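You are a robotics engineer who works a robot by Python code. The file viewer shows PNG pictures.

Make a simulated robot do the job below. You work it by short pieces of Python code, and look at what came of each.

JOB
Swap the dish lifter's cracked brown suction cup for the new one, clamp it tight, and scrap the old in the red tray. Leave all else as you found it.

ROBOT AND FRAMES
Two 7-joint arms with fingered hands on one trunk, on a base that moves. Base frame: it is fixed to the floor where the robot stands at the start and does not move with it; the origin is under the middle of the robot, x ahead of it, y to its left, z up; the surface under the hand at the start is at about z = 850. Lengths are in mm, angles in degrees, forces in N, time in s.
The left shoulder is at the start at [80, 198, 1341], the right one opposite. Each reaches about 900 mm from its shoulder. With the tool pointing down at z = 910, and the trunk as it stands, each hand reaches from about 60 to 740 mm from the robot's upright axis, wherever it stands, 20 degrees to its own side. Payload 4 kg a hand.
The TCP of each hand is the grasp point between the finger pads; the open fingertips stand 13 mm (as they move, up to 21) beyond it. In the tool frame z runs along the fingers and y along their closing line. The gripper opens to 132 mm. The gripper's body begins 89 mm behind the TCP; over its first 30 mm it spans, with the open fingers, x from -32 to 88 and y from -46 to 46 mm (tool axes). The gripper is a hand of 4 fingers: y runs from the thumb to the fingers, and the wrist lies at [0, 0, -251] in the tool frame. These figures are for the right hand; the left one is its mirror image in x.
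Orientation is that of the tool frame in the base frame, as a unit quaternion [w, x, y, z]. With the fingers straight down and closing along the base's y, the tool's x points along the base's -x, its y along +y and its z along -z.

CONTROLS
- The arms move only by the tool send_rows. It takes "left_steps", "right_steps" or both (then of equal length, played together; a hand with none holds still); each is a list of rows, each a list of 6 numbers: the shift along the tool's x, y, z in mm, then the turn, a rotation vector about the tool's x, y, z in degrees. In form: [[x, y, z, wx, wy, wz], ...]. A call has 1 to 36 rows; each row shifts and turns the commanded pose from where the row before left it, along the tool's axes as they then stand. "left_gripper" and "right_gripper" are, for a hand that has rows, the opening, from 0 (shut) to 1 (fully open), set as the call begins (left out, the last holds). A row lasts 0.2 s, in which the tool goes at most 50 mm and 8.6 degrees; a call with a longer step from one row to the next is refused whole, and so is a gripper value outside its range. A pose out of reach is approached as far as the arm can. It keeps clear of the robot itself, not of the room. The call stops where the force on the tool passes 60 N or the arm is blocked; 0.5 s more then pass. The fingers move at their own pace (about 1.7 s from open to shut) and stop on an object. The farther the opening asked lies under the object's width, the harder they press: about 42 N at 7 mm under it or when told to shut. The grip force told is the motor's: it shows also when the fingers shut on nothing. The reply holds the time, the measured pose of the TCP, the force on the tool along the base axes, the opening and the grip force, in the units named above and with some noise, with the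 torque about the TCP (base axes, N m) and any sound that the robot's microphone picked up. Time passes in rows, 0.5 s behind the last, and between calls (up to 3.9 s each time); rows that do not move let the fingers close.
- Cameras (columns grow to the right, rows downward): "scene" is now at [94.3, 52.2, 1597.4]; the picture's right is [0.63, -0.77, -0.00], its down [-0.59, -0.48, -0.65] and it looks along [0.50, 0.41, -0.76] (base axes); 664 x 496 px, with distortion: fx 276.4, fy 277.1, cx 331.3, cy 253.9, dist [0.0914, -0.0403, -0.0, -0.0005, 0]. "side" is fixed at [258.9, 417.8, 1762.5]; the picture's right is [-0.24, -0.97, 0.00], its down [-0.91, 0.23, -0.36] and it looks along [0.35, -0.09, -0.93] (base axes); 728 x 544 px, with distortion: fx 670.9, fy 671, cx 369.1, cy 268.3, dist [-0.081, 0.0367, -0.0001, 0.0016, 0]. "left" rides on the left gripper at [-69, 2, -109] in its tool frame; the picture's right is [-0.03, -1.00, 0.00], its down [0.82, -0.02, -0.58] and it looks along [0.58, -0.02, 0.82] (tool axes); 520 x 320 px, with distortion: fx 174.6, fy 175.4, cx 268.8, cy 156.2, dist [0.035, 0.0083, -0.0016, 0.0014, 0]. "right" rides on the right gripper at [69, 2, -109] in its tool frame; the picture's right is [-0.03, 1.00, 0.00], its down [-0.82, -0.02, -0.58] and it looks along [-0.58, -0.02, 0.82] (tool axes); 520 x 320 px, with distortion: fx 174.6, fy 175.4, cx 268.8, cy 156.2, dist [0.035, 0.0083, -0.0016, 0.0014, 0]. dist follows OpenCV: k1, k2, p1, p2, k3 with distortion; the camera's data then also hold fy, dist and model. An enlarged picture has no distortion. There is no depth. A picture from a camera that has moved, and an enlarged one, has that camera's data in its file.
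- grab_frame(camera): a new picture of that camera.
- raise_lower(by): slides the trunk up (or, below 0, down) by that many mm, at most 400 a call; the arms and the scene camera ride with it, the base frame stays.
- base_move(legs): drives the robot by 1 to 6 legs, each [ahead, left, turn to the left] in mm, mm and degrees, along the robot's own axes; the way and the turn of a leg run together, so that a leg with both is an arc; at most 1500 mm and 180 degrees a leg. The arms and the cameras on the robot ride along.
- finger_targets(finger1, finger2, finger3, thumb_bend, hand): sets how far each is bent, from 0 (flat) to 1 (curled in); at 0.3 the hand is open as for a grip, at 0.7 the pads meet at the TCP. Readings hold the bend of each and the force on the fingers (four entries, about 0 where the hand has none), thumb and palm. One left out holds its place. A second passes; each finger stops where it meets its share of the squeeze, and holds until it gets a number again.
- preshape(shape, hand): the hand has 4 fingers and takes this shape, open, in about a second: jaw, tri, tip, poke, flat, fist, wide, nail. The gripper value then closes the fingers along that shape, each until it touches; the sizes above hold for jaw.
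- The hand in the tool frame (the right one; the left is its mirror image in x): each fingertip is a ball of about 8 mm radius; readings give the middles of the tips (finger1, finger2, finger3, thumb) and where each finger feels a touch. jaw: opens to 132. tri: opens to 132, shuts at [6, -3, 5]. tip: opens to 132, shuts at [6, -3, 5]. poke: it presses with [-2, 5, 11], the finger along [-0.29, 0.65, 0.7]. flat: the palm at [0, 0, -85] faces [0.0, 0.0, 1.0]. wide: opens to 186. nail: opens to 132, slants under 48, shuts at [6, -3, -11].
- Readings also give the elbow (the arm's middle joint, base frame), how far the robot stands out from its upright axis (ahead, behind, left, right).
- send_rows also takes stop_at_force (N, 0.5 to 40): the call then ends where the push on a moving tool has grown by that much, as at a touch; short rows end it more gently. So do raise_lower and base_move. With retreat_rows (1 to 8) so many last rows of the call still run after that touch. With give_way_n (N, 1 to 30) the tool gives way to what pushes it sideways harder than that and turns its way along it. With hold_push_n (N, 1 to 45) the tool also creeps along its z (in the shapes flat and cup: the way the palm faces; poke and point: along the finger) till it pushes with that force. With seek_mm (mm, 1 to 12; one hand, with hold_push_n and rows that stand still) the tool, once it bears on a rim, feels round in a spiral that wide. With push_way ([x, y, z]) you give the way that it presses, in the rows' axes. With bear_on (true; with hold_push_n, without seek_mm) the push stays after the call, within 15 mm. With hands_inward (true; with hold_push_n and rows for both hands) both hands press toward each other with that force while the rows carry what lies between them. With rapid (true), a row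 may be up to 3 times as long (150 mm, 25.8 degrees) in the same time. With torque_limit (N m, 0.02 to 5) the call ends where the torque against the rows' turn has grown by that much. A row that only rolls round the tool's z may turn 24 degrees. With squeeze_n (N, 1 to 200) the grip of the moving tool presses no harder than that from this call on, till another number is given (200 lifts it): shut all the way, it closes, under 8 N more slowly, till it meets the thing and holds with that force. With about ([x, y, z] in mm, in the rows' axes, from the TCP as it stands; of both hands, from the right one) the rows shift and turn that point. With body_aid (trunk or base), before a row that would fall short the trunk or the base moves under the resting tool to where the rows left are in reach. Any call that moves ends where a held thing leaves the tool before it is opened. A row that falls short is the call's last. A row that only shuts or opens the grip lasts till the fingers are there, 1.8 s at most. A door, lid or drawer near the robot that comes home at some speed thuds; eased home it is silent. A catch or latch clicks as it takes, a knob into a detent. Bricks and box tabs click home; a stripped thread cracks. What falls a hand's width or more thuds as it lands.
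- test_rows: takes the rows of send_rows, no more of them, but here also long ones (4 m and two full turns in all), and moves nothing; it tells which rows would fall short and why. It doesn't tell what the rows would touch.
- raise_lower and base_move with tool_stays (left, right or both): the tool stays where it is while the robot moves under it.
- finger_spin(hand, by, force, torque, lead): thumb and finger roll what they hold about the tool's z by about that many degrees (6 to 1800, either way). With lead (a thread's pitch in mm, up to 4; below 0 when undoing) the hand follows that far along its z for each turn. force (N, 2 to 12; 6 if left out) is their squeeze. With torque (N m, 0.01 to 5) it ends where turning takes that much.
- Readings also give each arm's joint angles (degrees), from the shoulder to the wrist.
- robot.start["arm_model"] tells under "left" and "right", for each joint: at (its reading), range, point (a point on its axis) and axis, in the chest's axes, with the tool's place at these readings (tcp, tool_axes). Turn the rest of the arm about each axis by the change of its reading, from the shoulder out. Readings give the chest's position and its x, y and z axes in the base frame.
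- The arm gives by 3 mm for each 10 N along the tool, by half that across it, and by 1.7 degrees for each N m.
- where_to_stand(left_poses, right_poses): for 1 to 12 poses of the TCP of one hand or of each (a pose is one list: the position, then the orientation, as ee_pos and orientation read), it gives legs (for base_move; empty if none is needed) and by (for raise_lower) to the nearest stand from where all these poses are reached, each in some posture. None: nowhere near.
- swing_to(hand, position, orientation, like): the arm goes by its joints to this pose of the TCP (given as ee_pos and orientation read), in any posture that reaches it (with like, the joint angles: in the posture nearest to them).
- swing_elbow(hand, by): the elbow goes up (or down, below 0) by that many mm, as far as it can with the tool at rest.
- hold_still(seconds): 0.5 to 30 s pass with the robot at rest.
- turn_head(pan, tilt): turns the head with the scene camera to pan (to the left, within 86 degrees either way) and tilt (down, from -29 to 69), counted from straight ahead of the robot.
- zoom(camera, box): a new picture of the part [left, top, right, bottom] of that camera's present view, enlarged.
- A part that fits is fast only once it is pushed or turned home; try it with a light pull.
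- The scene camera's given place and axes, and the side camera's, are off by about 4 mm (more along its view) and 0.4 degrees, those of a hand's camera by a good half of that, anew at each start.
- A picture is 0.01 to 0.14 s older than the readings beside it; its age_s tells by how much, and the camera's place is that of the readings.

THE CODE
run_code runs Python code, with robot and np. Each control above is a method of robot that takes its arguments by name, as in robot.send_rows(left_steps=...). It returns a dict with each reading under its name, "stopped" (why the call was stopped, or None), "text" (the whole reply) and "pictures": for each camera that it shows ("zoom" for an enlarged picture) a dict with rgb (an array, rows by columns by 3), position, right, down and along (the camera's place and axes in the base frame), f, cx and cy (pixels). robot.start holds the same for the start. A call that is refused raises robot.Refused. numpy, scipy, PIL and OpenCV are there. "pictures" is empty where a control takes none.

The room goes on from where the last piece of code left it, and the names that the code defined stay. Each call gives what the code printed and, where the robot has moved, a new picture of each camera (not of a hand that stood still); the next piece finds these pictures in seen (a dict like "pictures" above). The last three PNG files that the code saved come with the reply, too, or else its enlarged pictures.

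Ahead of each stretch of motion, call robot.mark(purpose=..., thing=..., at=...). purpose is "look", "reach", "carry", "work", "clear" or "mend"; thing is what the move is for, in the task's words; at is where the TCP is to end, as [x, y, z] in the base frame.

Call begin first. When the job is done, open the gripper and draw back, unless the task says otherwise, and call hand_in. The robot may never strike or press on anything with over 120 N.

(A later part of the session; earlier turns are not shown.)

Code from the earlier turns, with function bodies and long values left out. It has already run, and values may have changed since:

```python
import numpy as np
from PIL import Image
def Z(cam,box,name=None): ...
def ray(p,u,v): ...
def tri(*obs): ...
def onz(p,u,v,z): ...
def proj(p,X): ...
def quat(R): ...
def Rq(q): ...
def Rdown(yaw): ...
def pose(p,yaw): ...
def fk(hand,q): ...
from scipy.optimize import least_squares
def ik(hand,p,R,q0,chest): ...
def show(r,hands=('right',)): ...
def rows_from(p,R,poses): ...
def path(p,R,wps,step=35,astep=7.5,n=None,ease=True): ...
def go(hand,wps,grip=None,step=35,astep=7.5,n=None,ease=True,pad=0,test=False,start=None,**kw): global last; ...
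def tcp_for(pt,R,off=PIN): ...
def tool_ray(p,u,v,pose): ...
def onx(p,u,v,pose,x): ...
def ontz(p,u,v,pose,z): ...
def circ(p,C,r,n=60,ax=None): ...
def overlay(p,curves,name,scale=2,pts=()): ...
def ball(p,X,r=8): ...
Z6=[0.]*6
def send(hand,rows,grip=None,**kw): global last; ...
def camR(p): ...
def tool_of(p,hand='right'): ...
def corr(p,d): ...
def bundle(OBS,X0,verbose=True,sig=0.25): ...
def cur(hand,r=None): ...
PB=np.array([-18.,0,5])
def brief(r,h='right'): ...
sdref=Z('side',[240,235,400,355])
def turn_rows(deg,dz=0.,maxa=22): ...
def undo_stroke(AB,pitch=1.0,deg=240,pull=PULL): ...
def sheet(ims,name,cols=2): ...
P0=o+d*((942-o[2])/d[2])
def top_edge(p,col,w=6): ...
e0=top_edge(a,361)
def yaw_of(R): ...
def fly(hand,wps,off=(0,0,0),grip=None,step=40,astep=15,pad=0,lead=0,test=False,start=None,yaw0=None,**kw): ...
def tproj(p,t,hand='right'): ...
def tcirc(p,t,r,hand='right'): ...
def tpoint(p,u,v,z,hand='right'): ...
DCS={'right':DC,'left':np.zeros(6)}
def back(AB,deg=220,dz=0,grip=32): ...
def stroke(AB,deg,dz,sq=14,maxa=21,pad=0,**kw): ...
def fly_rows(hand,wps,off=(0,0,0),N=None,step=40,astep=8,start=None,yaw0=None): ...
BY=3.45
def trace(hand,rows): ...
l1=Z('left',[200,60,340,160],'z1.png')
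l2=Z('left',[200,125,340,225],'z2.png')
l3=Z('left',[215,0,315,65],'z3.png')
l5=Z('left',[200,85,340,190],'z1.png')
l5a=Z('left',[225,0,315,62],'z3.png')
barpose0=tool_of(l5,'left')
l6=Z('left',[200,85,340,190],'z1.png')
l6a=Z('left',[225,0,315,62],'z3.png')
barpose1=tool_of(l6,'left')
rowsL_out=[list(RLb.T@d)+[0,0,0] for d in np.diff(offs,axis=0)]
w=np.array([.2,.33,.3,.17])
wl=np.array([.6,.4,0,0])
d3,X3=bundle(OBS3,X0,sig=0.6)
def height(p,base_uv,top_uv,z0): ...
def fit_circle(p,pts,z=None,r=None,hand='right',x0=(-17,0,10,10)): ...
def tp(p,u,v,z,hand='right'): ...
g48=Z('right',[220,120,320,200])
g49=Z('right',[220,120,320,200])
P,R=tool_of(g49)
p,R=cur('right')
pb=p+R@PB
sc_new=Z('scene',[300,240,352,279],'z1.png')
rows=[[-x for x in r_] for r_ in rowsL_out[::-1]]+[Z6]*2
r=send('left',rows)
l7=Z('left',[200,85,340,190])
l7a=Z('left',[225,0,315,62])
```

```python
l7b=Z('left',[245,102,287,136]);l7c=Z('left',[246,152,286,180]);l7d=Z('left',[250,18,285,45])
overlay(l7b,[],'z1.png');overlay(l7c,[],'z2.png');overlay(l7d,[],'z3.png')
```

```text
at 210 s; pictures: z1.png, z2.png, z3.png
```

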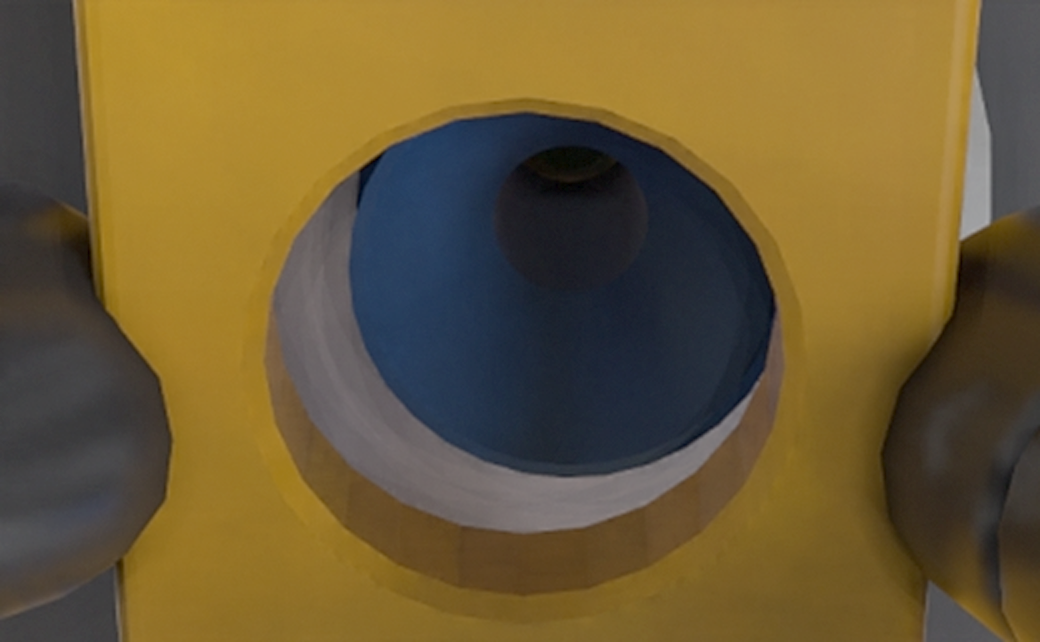

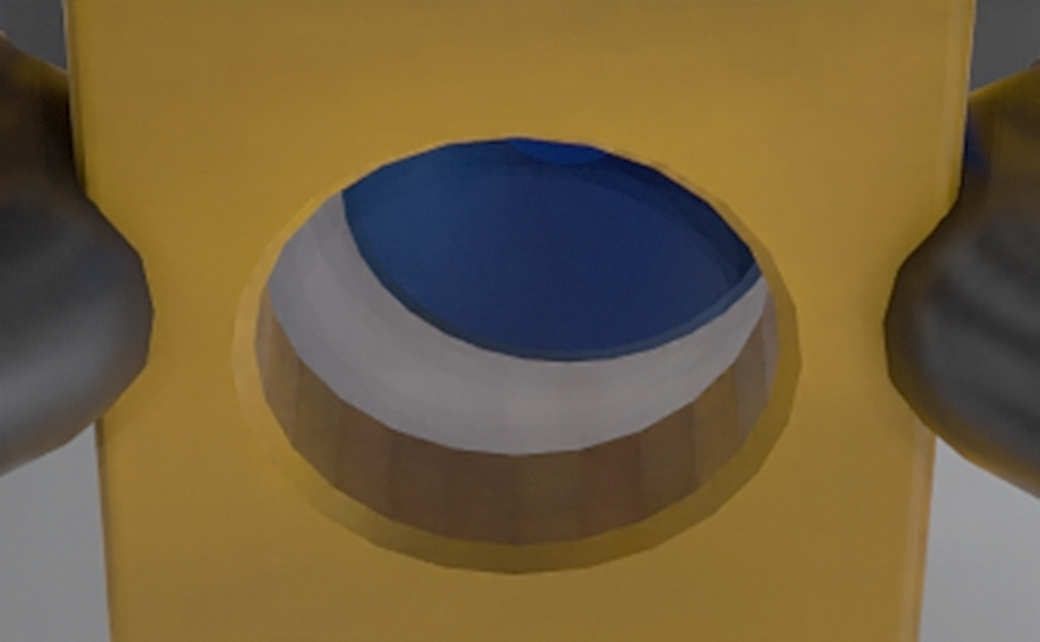

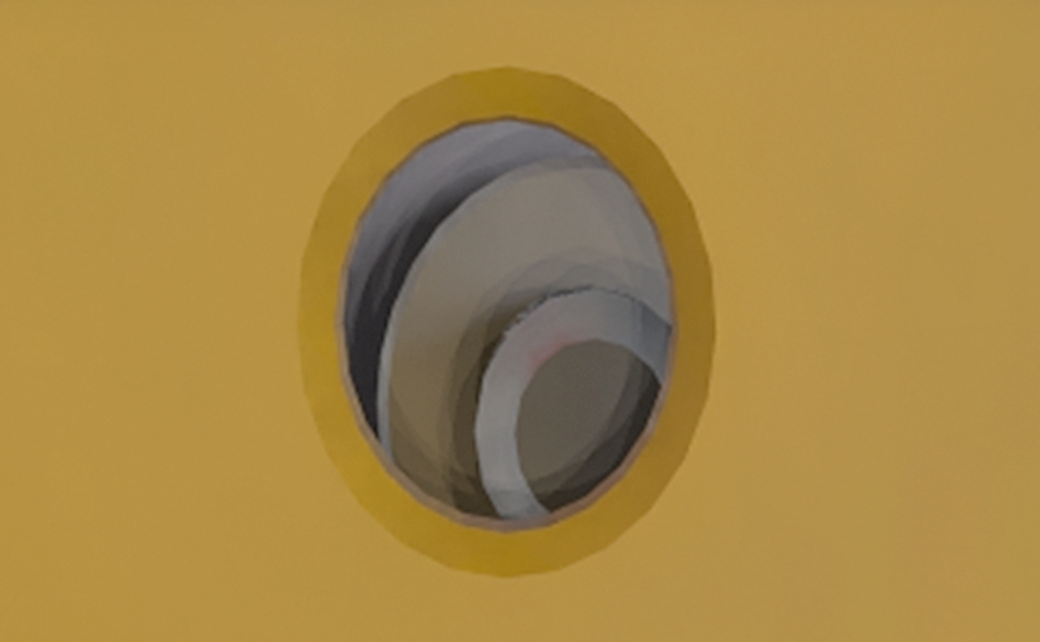

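```python
# left camera mounting from the hover picture (known points) plus the finger mid-plane
K=[(l1,X3['brown'],241.5,151.5),(l2,X3['blue'],242.5,79.5),(l3,np.r_[X3['nutR'][:2],936.5],262.5,151),(l3,np.r_[X3['nutR'][:2],923.3],263,149),
   (l2,np.r_[X3['nutL'][:2],923.3],241.7,164),(l2,np.r_[X3['barNL'][:2],923.3],282,193),(l2,np.r_[X3['barFL'][:2],923.3],202,192),(l3,np.r_[X3['barNR'][:2],923.3],381,9.5),(l3,np.r_[X3['barFR'][:2],923.3],148,4)]
def resL(d):
    out=[]
    for p,Xw,u,v in K:
        q=corr(p,d);dep=(Xw-q['position'])@q['along'];out+=list((proj(q,Xw)-[u,v])*dep/p['f']/0.4)
    return np.r_[out,d[:3]/3,d[3:]/0.25]
s=least_squares(resL,np.zeros(6));print(s.x.round(2),s.fun.round(1));DCS['left']=s.x
H=lambda a:np.array(a)/2
zb=1.6
hR=fit_circle(l7d,H([(508,67),(508,577),(299,320),(716,325)]),z=zb,hand='left',x0=(-71,0,0,4))
h1_=fit_circle(l7b,H([(524,98),(524,620),(246,355),(803,360)]),z=zb,hand='left',x0=(-20,0,0,10))
h2_=fit_circle(l7c,H([(517,573),(234,335),(801,345),(330,195),(720,205)]),z=zb,hand='left',x0=(20,0,0,10))
print('holes',hR,h1_,h2_)
zT=957.4
for dz in (-1,0,1):
    st=fit_circle(l7d,H([(595,340),(515,430),(550,511),(660,383),(540,365)]),z=zT+dz-936.5,hand='left',x0=(-70,0,0,2))
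    c1=fit_circle(l7b,H([(351,270),(380,160),(430,430),(575,476),(700,440),(768,350)]),z=zT+dz-942,hand='left',x0=(-20,0,0,9))
    c2=fit_circle(l7c,H([(343,200),(390,295),(470,345),(565,361),(670,340),(760,280)]),z=zT+dz-942,hand='left',x0=(20,0,0,9))
    print(st[0],c1[0],c2[0])
```

```text
[ 2.01  0.12 -7.   -0.18 -0.2   0.14] [ 1.8  0.4  0.6 -0.8  0.1 -0.6  0.5 -0.5  0.3 -0.8 -1.1  1.2 -0.8  0.5
 -0.6  0.4 -0.8  0.2  0.7  0.  -2.3 -0.7 -0.8  0.5]
holes (array([-71.26,   1.33,   1.6 ,   4.5 ]), np.float64(0.01)) (array([-19.99,   1.14,   1.6 ,  10.53]), np.float64(0.05)) (array([22.57,  0.9 ,  1.6 , 10.54]), np.float64(0.13))
[-68.86  -0.67  19.9    1.97] [-18.37  -0.5   14.4    9.01] [23.73 -0.88 14.4   9.14]
[-68.83  -0.67  20.9    1.98] [-17.94  -0.51  15.4    9.08] [24.47 -0.88 15.4   9.21]
[-68.8   -0.68  21.9    2.  ] [-17.52  -0.51  16.4    9.15] [25.22 -0.89 16.4   9.28]
at 210 s; pictures: none, as the robot has not moved
```

```python
r=send('left',[[1.3,-1.1,2,0,0,0],[0.9,-0.7,3.5,0,0,0],Z6,Z6]);brief(r,'left')
l8b=Z('left',[245,102,287,136]);l8c=Z('left',[246,152,286,180]);l8d=Z('left',[250,18,285,45]);print(tool_of(l8b,'left')[0])
def tcL(p,t,r): return tcirc(p,t,r,'left')
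zT=951.8
ims=[]
for p,h,z,rr_ in ((l8d,hR[0],zT-936.5,2),(l8b,h1_[0],zT-942,9.1),(l8c,h2_[0],zT-942,9.15)):
    overlay(p,[tcL(p,[h[0],h[1],z],rr_)],'t.png',scale=1);ims.append(np.array(Image.open('t.png')))
import os;os.remove('t.png');sheet(ims,'z1.png')
```

```text
t 210.8 stop None | ee_pos=[567.2, 414.1, 951.3] force=[-0.2, 0.0, -0.1] mean force=[0.59, -0.58, -0.1] wrist_torque=[-0.03, -0.02, 0.02] gripper_width=29.7 finger forces=[20.9, 19.7, 19.5, 0.0, 21.0, 0.0] touch=[[-18.6, 16.5, 4.7], [18.6, 15.9, 3.5], [17.9, -16.0, 3.8], [-16.9, -15.2, 3.8]] q7 135.0
[566.51816367 415.08109825 952.15930069]
at 211 s; pictures: scene, left, side, z1.png
```

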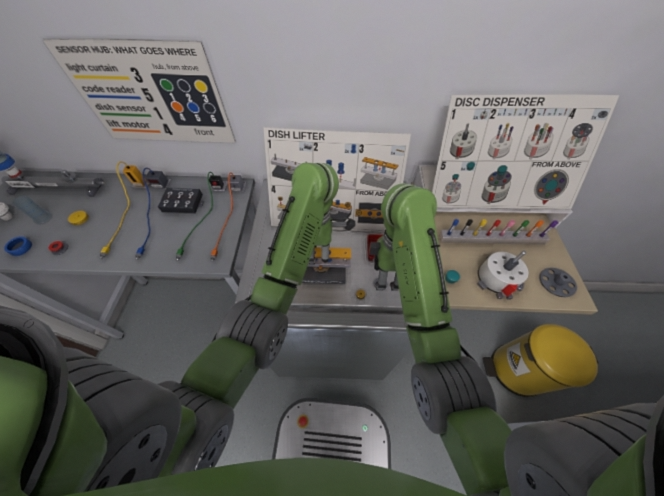

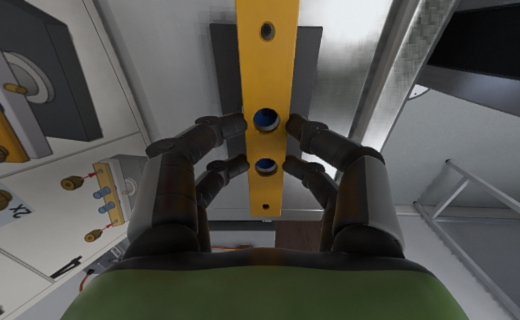

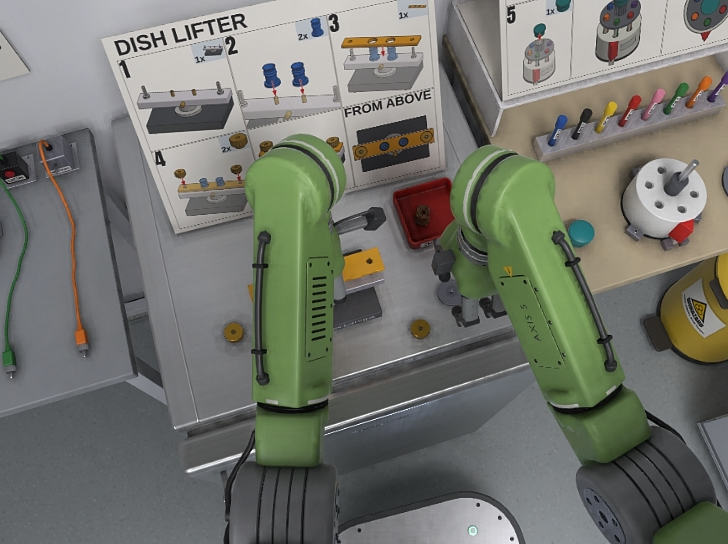

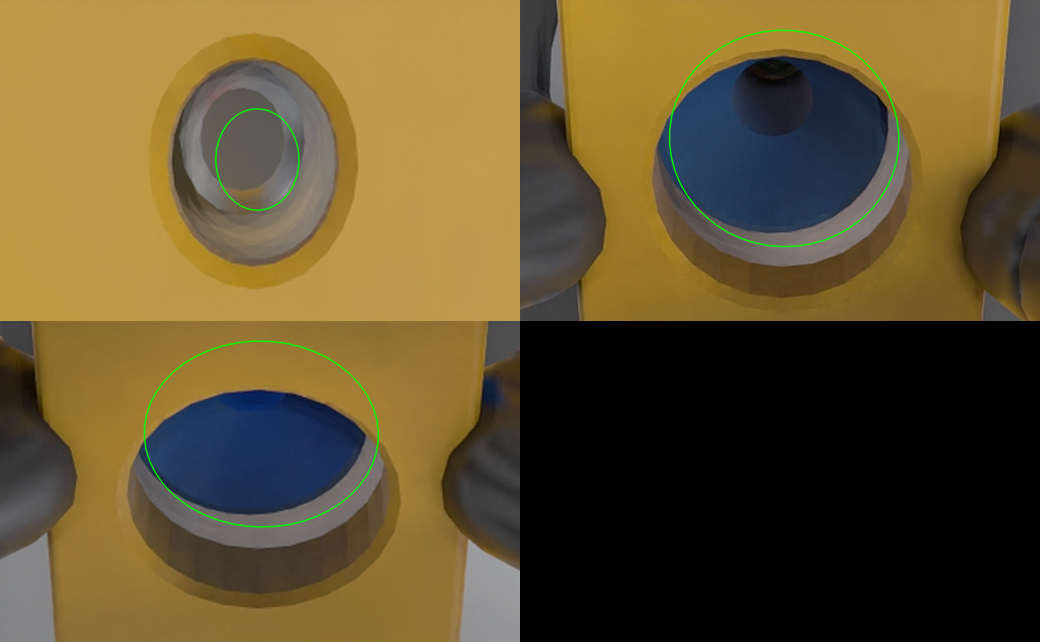

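```python
l9b=Z('left',[245,102,287,136]);l9d=Z('left',[250,18,285,45]);print(tool_of(l9b,'left')[0])
ims=[]
for p,h,z,rr_ in ((l9d,hR[0],zT-936.5,2),(l9b,h1_[0],zT-942,9.1)):
    overlay(p,[tcL(p,[h[0],h[1],z],rr_)],'t.png',scale=1);ims.append(np.array(Image.open('t.png')))
os.remove('t.png');sheet(ims,'z1.png')
```

```text
[566.51816367 415.08109825 952.15930069]
at 211 s; pictures: z1.png
```

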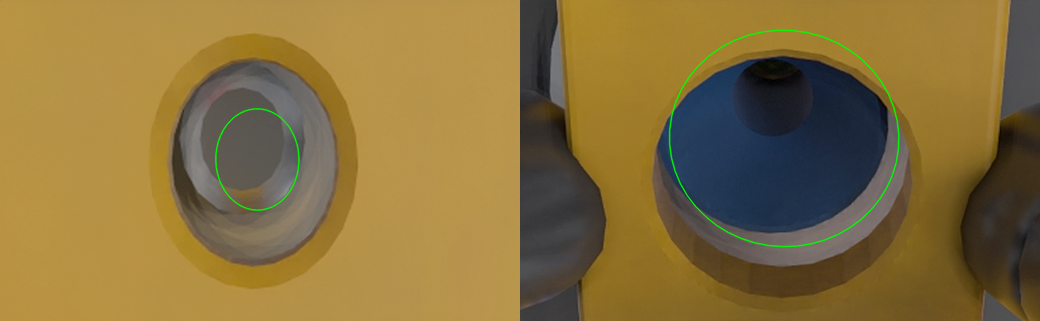

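```python
r=send('left',[[-0.7,0.6,1.5,0,0,0]]+[[0,0,2.5,0,0,0]]*11,stop_at_force=4);brief(r,'left')
l10=Z('left',[200,85,340,190]);l10a=Z('left',[225,0,315,62]);print(tool_of(l10,'left')[0],barpose0[0])
sheet([l10['rgb'],l5['rgb'],l10a['rgb'],l5a['rgb']],'z1.png')
```

```text
t 214.0 stop stopped in row 12 (left hand): the force on the tool changed by as much as was asked; the commanded pose now lies on the row's line, as far along as the tool got | ee_pos=[567.7, 415.2, 924.3] force=[-0.1, -0.2, 1.4] wrist_torque=[0.0, -0.02, 0.01] gripper_width=29.7 finger forces=[21.0, 19.9, 20.0, 0.0, 21.4, 0.0] touch=[[-18.4, 17.1, 4.8], [17.9, 16.4, 4.5], [18.5, -16.2, 4.0], [-17.2, -14.8, 3.4]] q7 140.0
[565.71152343 414.23477296 922.53065388] [568.51491211 414.31119923 925.41663333]
at 214 s; pictures: scene, left, side, z1.png
```

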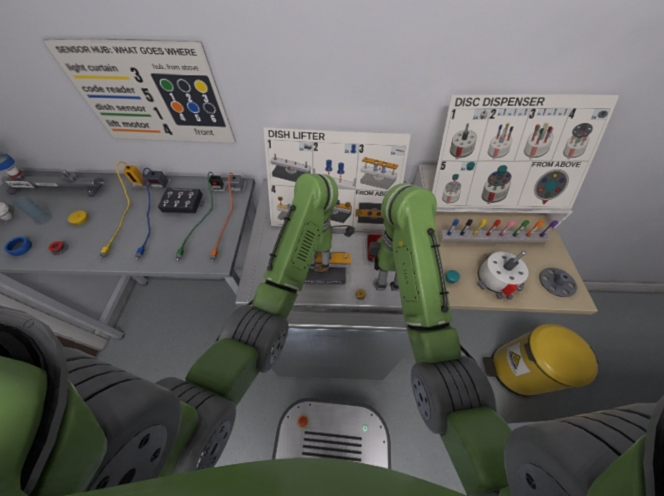

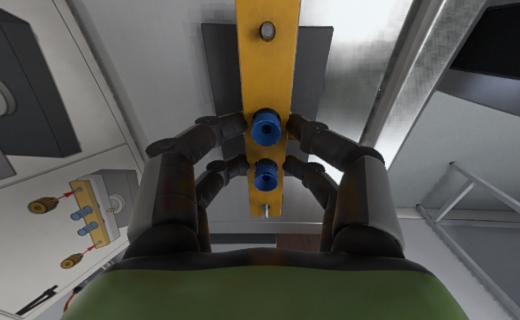

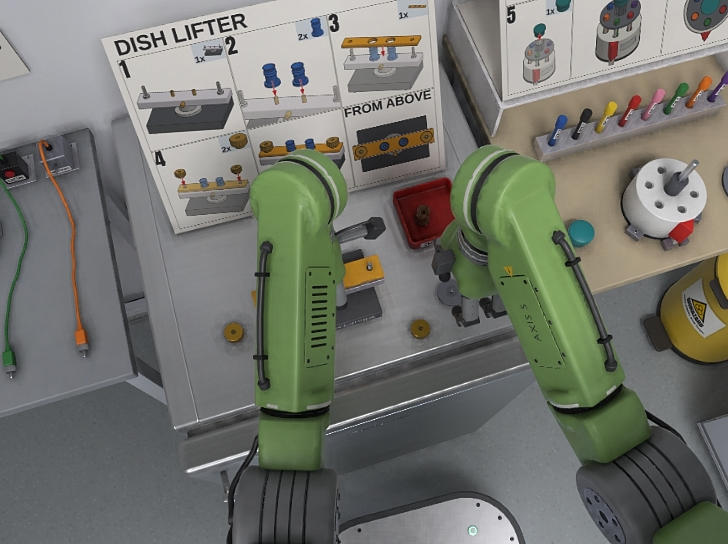

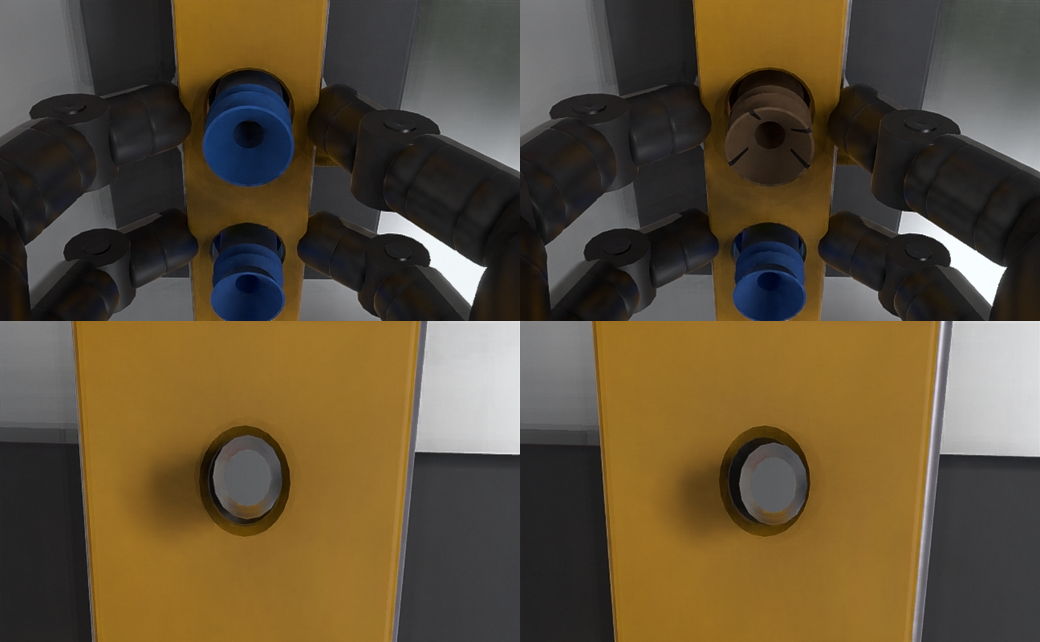

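```python
robot.mark(purpose='clear',thing="dish lifter's clamp bar",at=[440,770,1005])
r=send('left',[Z6]*3,grip=46/132);brief(r,'left')
assert max(r['left_finger forces'])<0.5
pL,RL_=cur('left')
rL=fly_rows('left',[(pL+[0,0,42],BY-90),([552,480,995],BY-90),([440,770,1005],BY-90)],step=38)
nR=X3['nutRt']
rR=[Z6]*4+fly_rows('right',[([nR[0]+1,nR[1]-5,915],93.45),([nR[0],nR[1],884],93.45)],off=PB,step=22)
n=max(len(rL),len(rR));rL+=[Z6]*(n-len(rL));rR+=[Z6]*(n-len(rR))
print(robot.test_rows(left_steps=rL,right_steps=rR)['text'])
robot.mark(purpose='reach',thing="right thumb nut",at=list(tcp_for([nR[0],nR[1],862],Rdown(93.45),PB)))
last=r=robot.send_rows(left_steps=rL,right_steps=rR,right_gripper=38/132);brief(r,'left');brief(r)
g50=Z('right',[220,110,320,200]);q=corr(g50,d3);overlay(q,[circ(q,nR,12.8)],'z1.png');print(tool_of(g50)[0])
sd_bar=Z('side',[240,235,400,355]);Image.fromarray(((sd_bar['rgb'].astype(int)+sdref['rgb'])//2).astype(np.uint8)).save('z2.png')
sc_bar=Z('scene',[286,238,350,286],'z3.png')
```

```text
t 215.6 stop None | ee_pos=[566.8, 414.2, 923.4] force=[0.7, -0.4, 0.2] mean force=[-0.26, -0.15, 0.86] wrist_torque=[-0.01, -0.01, -0.01] gripper_width=46.6 finger forces=[0.0, 0.1, 0.1, 0.0, 0.0, 0.0] q7 140.0
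every row is in reach
left fingertips at the last pose, as now bent (base frame): [[471.0, 753.0, 1001.0], [469.0, 789.0, 1001.0], [407.0, 785.0, 1001.0], [410.0, 749.0, 1001.0]]
right fingertips at the last pose, as now bent (base frame): [[469.0, 255.0, 883.0], [466.0, 291.0, 883.0], [515.0, 294.0, 882.0], [517.0, 258.0, 883.0]]
t 219.2 stop None | ee_pos=[438.2, 768.1, 1005.2] force=[0.6, -0.5, 0.2] wrist_torque=[0.01, -0.01, -0.02] gripper_width=46.6 finger forces=[0.0, 0.1, 0.0, 0.1, 0.1, 0.0] q7 78.1
t 219.2 stop None | ee_pos=[490.8, 276.3, 888.1] force=[0.5, 0.1, -0.7] wrist_torque=[0.02, -0.01, 0.0] gripper_width=36.8 finger forces=[0.0, 0.0, 0.0, 0.1, 0.1, 0.1] q7 -42.1
[491.5654294  277.06095305 890.09595622]
at 219 s; pictures: scene, right, left, side, z1.png, z2.png, z3.png
```

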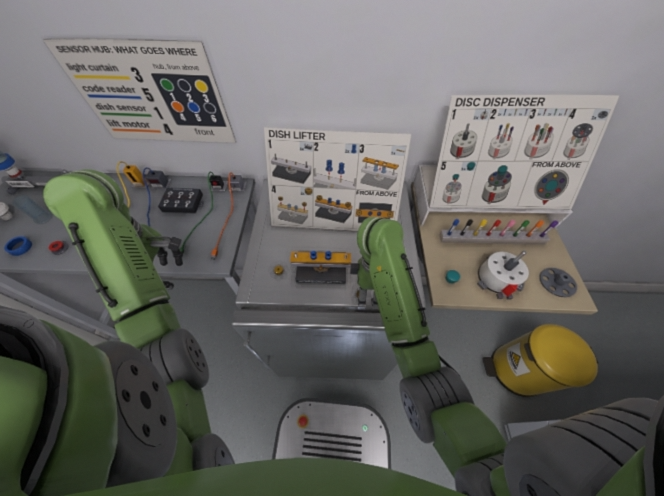

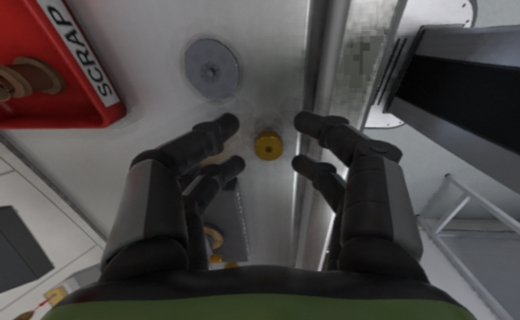

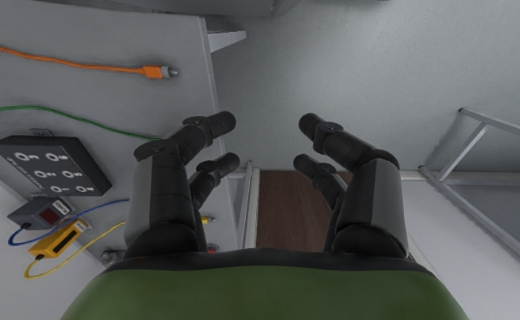

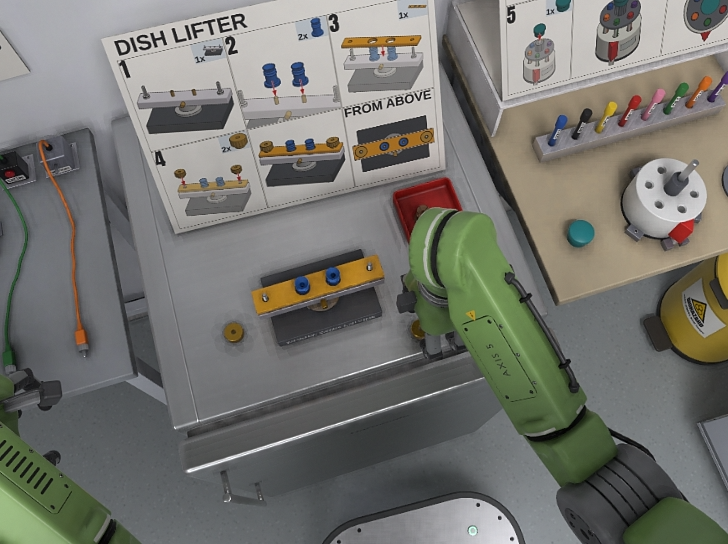

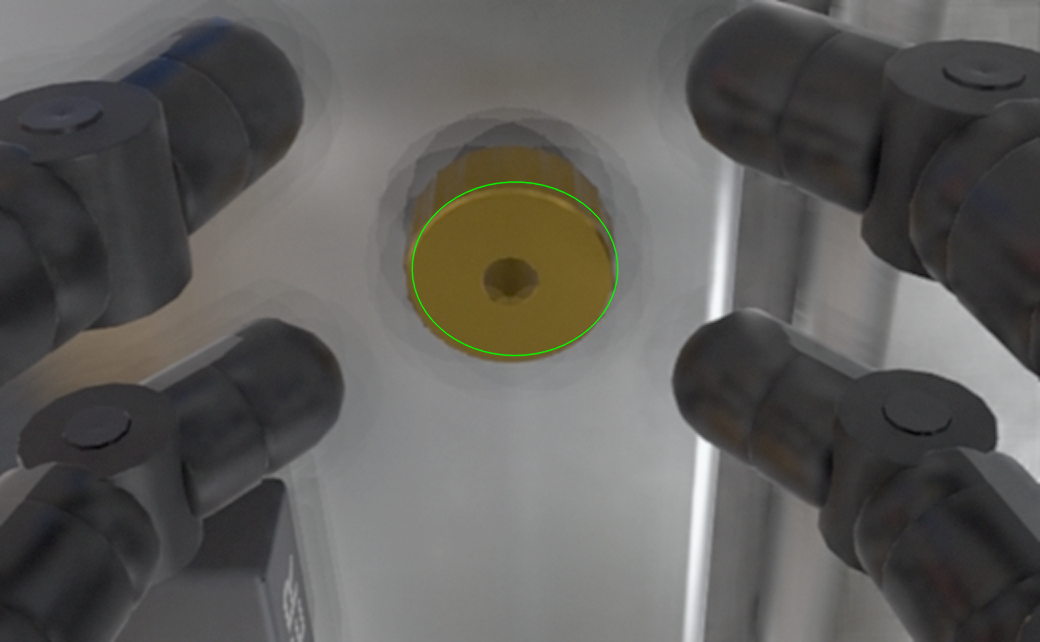

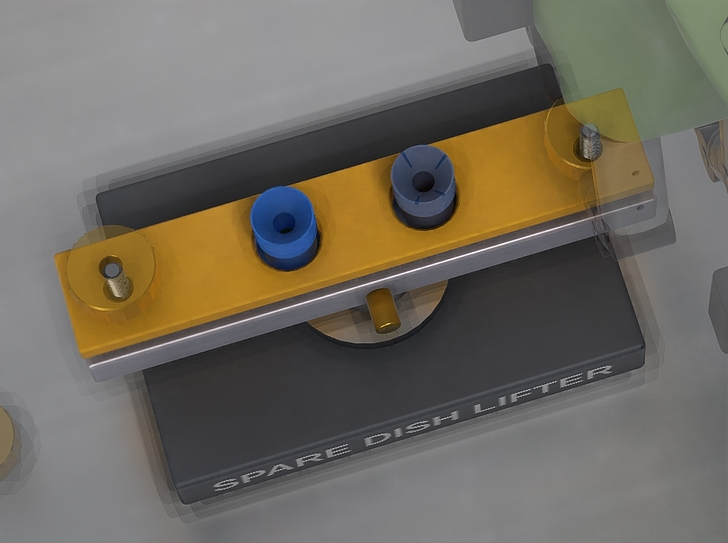

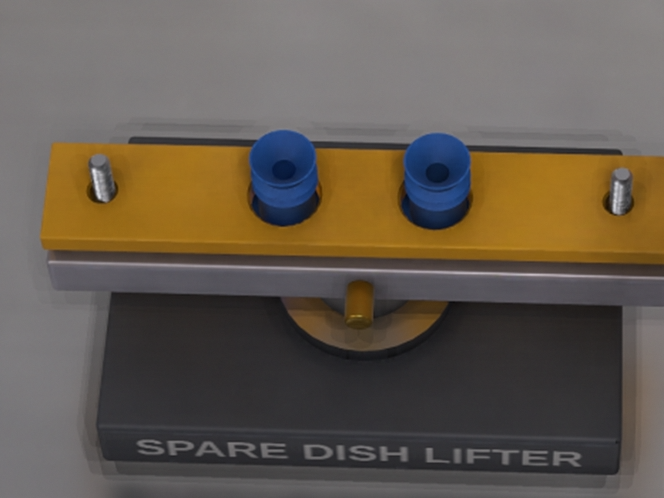

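```python
tz=889.1-867.8;t=tpoint(g50,255.5,139.5,tz);print(t)
dx,dy,dz=t[0]+18.2,t[1],tz+0.8
r=send('right',[[dx*a,dy*a,dz*b,0,0,0] for a,b in zip(wl,w)]+[Z6]*2);brief(r)
g51=Z('right',[215,110,325,200]);overlay(g51,[tcirc(g51,[-18.2,0,-0.8],12.8),tcirc(g51,[-18.2,0,-0.8],3.3)],'z1.png');print(tool_of(g51)[0])
```

```text
[-14.46   0.54  21.3 ]
t 220.5 stop None | ee_pos=[490.8, 270.2, 865.9] force=[0.4, 0.0, -0.8] mean force=[-0.38, 0.12, -0.11] wrist_torque=[0.01, 0.03, 0.01] gripper_width=36.8 finger forces=[0.1, 0.0, 0.1, 0.0, 0.1, 0.0] q7 -38.1
[491.43712119 270.25731298 866.57231502]
at 221 s; pictures: scene, right, side, z1.png
```

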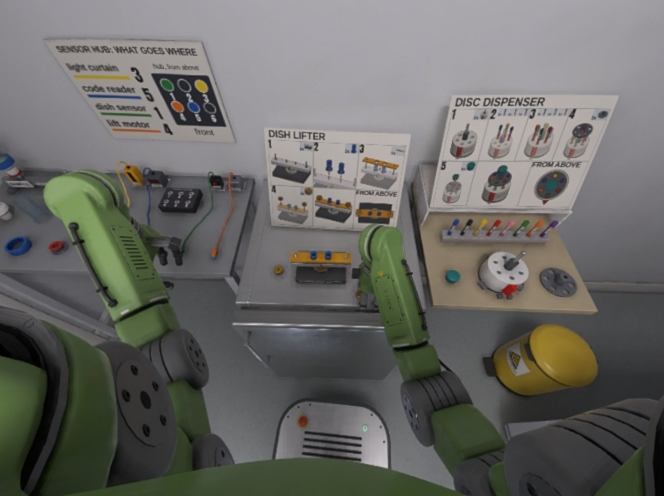

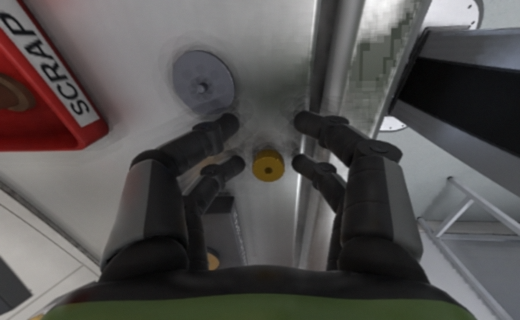

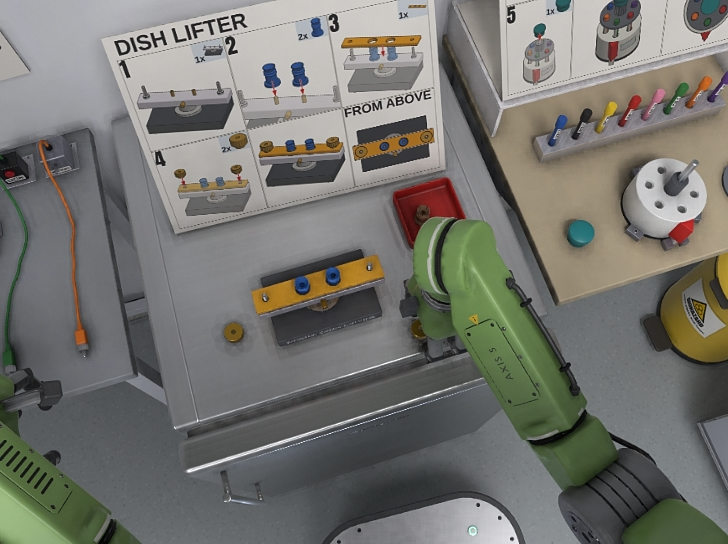

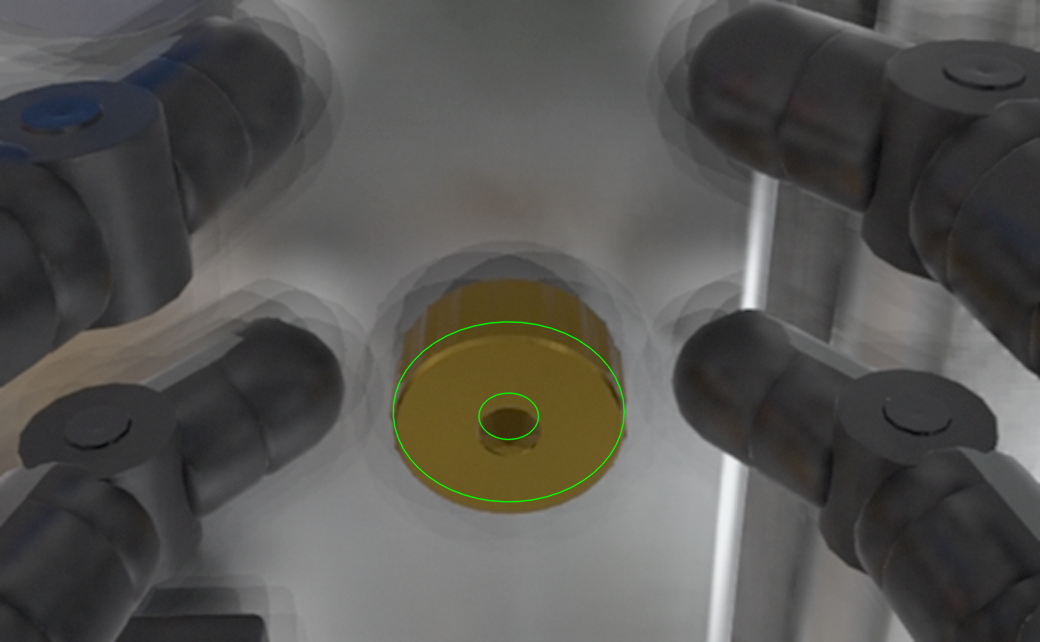

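```python
r=send('right',[[-1.2,0,0,0,0,0]]+[Z6]*5,grip=14/132,squeeze_n=10);brief(r)
g52=Z('right',[215,110,325,200]);print(tool_of(g52)[0])
NB=np.array([-18.2,0,5]);stR=X3['nutR'].copy()
robot.mark(purpose='carry',thing="right thumb nut",at=list(tcp_for([stR[0],stR[1],940],Rdown(203.45),NB)))
p,R=cur('right');pb=p+R@NB
r=fly('right',[(pb+[0,0,40],100),([515,303,955],135),([555,330,970],185),([stR[0],stR[1],964],203.45)],NB,astep=8.3,step=30,pad=2);brief(r)
g53=Z('right',[215,110,325,200]);print(tool_of(g53)[0]+tool_of(g53)[1]@NB)
sheet([g52['rgb'],g53['rgb']],'z1.png')
g53b=Z('right',[243,125,293,185]);overlay(g53b,[],'z2.png')
sdn=Z('side',[345,235,395,285],'z3.png')
```

```text
t 221.8 stop None | ee_pos=[491.8, 270.9, 865.5] force=[0.0, 0.6, -0.6] mean force=[-0.06, 0.13, -0.46] wrist_torque=[-0.02, -0.03, -0.03] gripper_width=18.2 finger forces=[0.0, 8.7, 8.6, 0.0, 0.0, 0.0] touch=[None, [-17.5, 13.8, 5.4], [-18.3, -11.9, 4.9], None] q7 -37.7
[490.98901511 273.5505966  865.66714547]
t 225.6 stop None | ee_pos=[587.8, 347.8, 969.4] force=[0.8, 0.0, -1.1] mean force=[0.21, 0.0, -0.9] wrist_torque=[0.0, -0.01, -0.02] gripper_width=18.2 finger forces=[0.0, 8.7, 8.8, 0.1, 0.0, 0.0] touch=[None, [-17.5, 12.7, 5.6], [-18.2, -11.4, 5.6], None] q7 -142.6
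[571.76437578 340.87405182 963.91074331]
at 226 s; pictures: scene, right, side, z1.png, z2.png, z3.png
```

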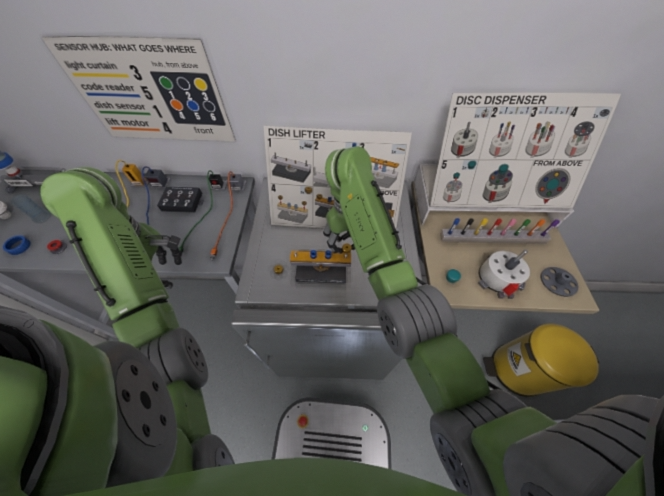

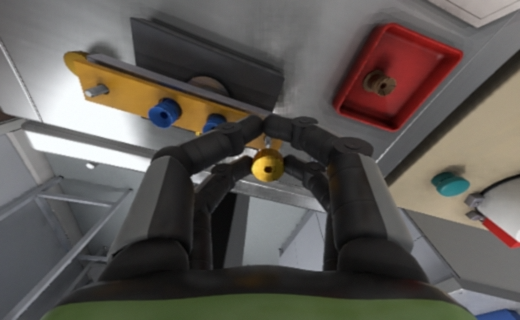

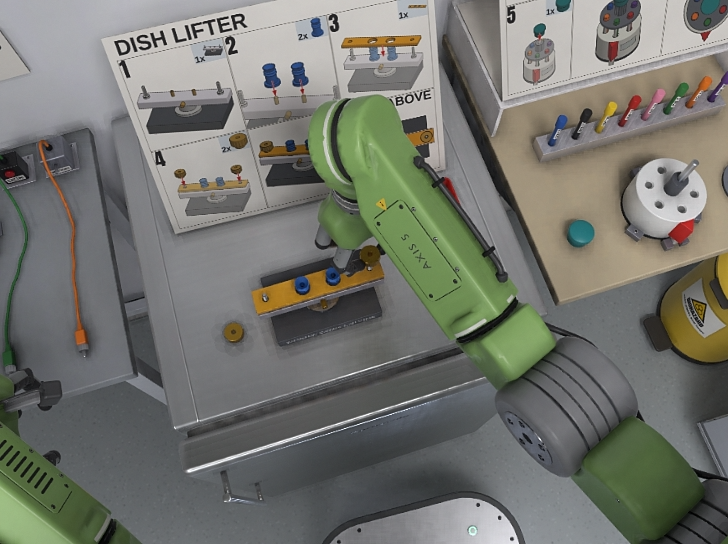

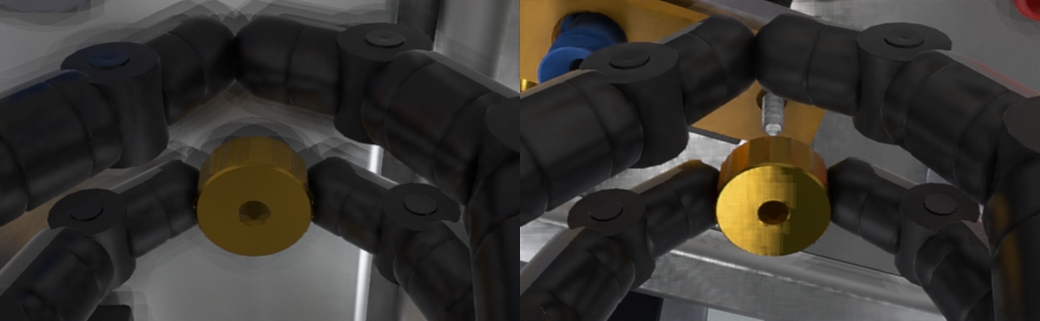

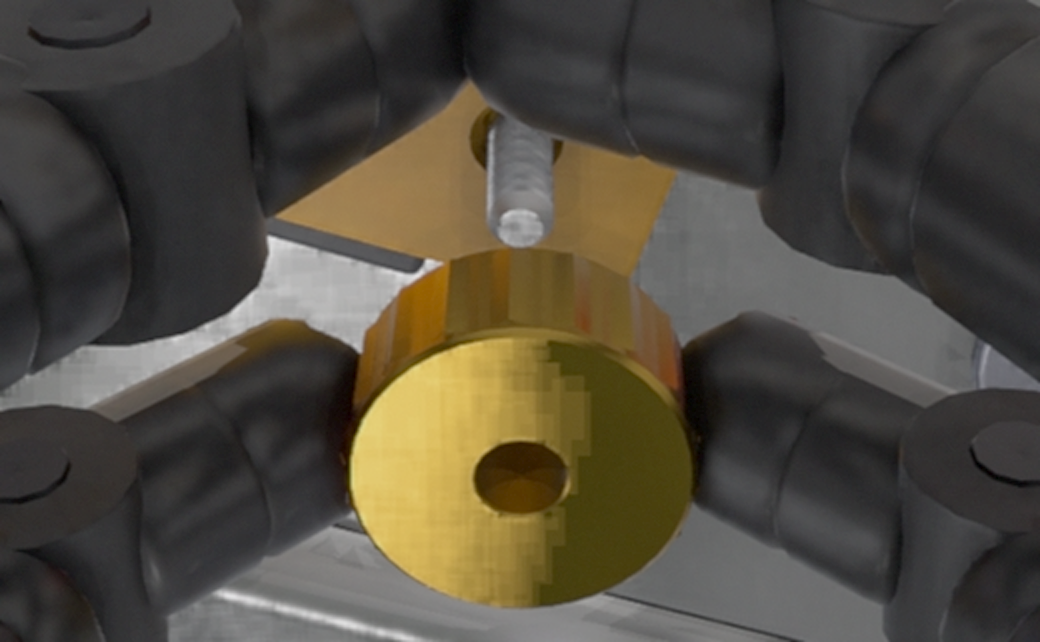

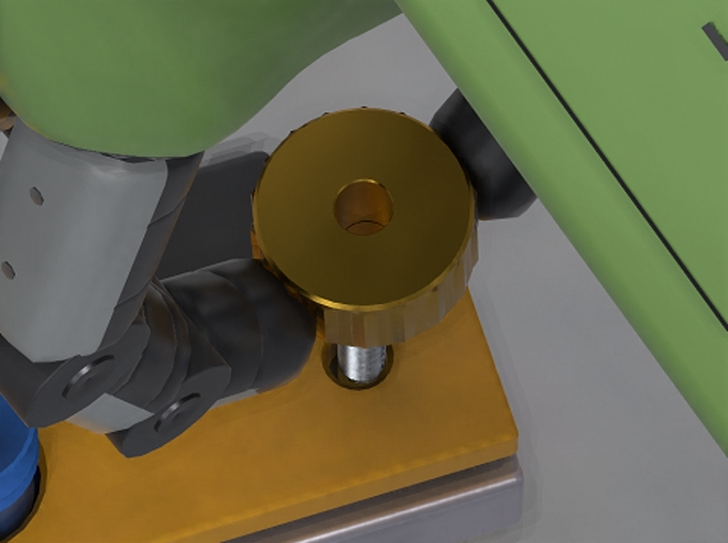

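```python
print('nut',[tpoint(g53b,260.5,239.5,z) for z in (-2.6,-1.6,-0.6)])
print('stud',[tpoint(g53b,260,114,z) for z in (31.5,32.5,33.5)])
for dz in (27.5,28.7,30):
    o,d=ray(sdn,364,208);S=o+d*((942+dz-o[2])/d[2]);e=P0-S;e[2]=0;print(dz,e.round(2),(Rdown(203.45).T@e).round(2))
```

```text
nut [array([-18.24,  -0.1 ,  -2.6 ]), array([-19.07,  -0.13,  -1.6 ]), array([-19.9 ,  -0.15,  -0.6 ])]
stud [array([-17.85,  -0.22,  31.5 ]), array([-18.47,  -0.23,  32.5 ]), array([-19.09,  -0.25,  33.5 ])]
27.5 [-1.27  0.54  0.  ] [-0.95 -0.99  0.  ]
28.7 [-0.8   0.41  0.  ] [-0.56 -0.7   0.  ]
30 [-0.28  0.28  0.  ] [-0.15 -0.37  0.  ]
at 226 s; pictures: none, as the robot has not moved
```

```python
r=send('right',[[-0.1,-0.25,4.5,0,0,0]]+[[0,0,5,0,0,0]]*2+[[0,0,2,0,0,0]]*8,stop_at_force=3.5);brief(r)
g54=Z('right',[215,110,325,200],'z1.png');print(tool_of(g54)[0])
def nut_rise(name=None):
    a=Z('side',[355,250,385,278],name);return round(2.35+(e0-top_edge(a,361))/4.25,2)
print(nut_rise('z2.png'))
```

```text
t 228.7 stop stopped in row 11 (right hand): the force on the tool changed by as much as was asked; the commanded pose now lies on the row's line, as far along as the tool got | ee_pos=[588.9, 348.7, 941.5] force=[0.8, -0.1, -0.5] wrist_torque=[0.02, 0.03, -0.01] gripper_width=18.2 finger forces=[0.0, 9.2, 9.2, 0.2, 0.0, 0.0] touch=[None, [-17.0, 13.3, 4.8], [-17.9, -12.4, 5.2], None] q7 -139.1
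[588.18834481 348.89083288 941.19413895]
4.23
at 229 s; pictures: scene, right, side, z1.png, z2.png
```

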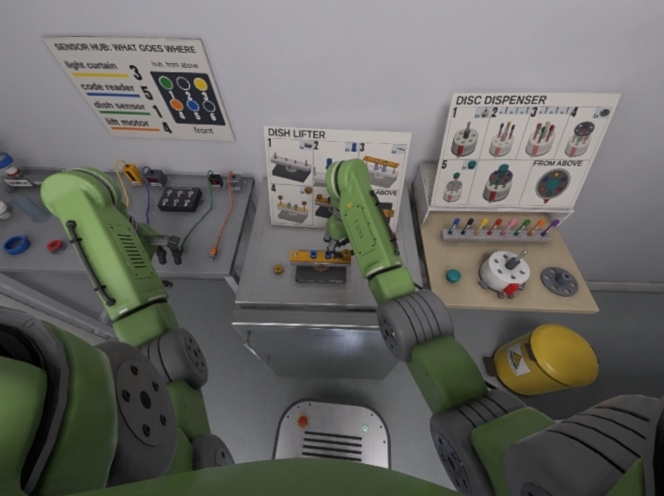

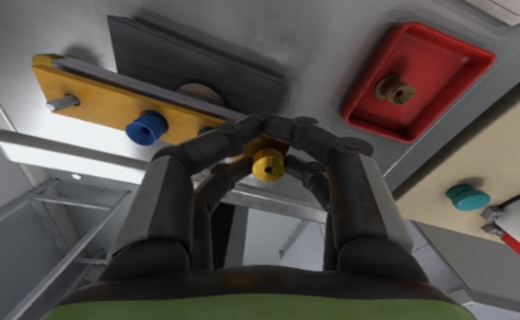

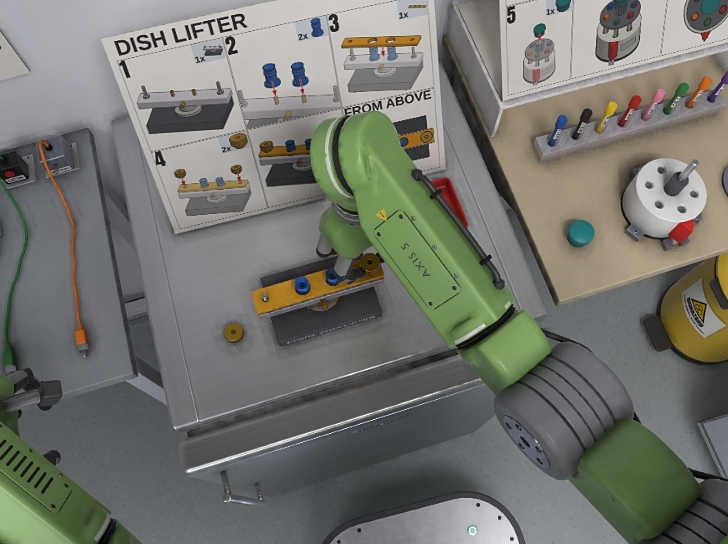

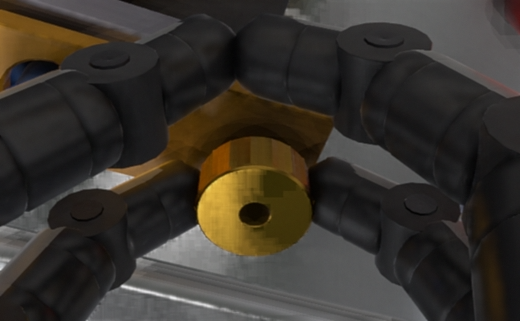

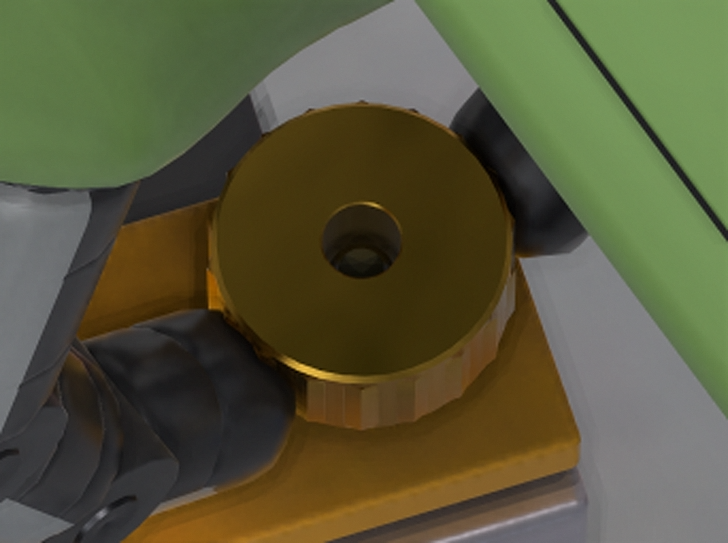

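```python
robot.mark(purpose='work',thing="screw down the right thumb nut",at=[588,349,940])
AB=[-18.3,0,5]
r=send('right',[[0,0,1.1,0,0,0]]+turn_rows(220,220/360,15)+[Z6]*2,about=AB,rapid=True,torque_limit=0.25);brief(r)
g55=Z('right',[215,110,325,200]);tot=220
print(r['text'].split('\n')[-1])
r=back(AB,deg=-220,dz=-2.6);brief(r)
g56=Z('right',[215,110,325,200]);sheet([g55['rgb'],g56['rgb']],'z1.png')
print(nut_rise('z2.png'))
```

```text
t 232.5 stop None | ee_pos=[554.3, 345.7, 940.0] force=[2.2, 0.1, 1.7] mean force=[2.86, 0.95, 2.07] wrist_torque=[-0.01, -0.06, 0.04] gripper_width=18.0 finger forces=[0.0, 10.2, 8.9, 0.0, 0.0, 0.1] touch=[None, [-18.8, 13.1, 4.6], [-18.2, -11.6, 4.8], None] q7 57.4
head pan, tilt: [5.0, 57.1]
t 236.3 stop None | ee_pos=[587.4, 349.9, 943.7] force=[-0.1, -0.8, 0.5] wrist_torque=[0.01, -0.03, 0.04] gripper_width=33.6 finger forces=[0.0, 0.0, 0.0, 0.0, 0.0, 0.0] q7 -138.8
3.53
at 236 s; pictures: scene, right, side, z1.png, z2.png
```

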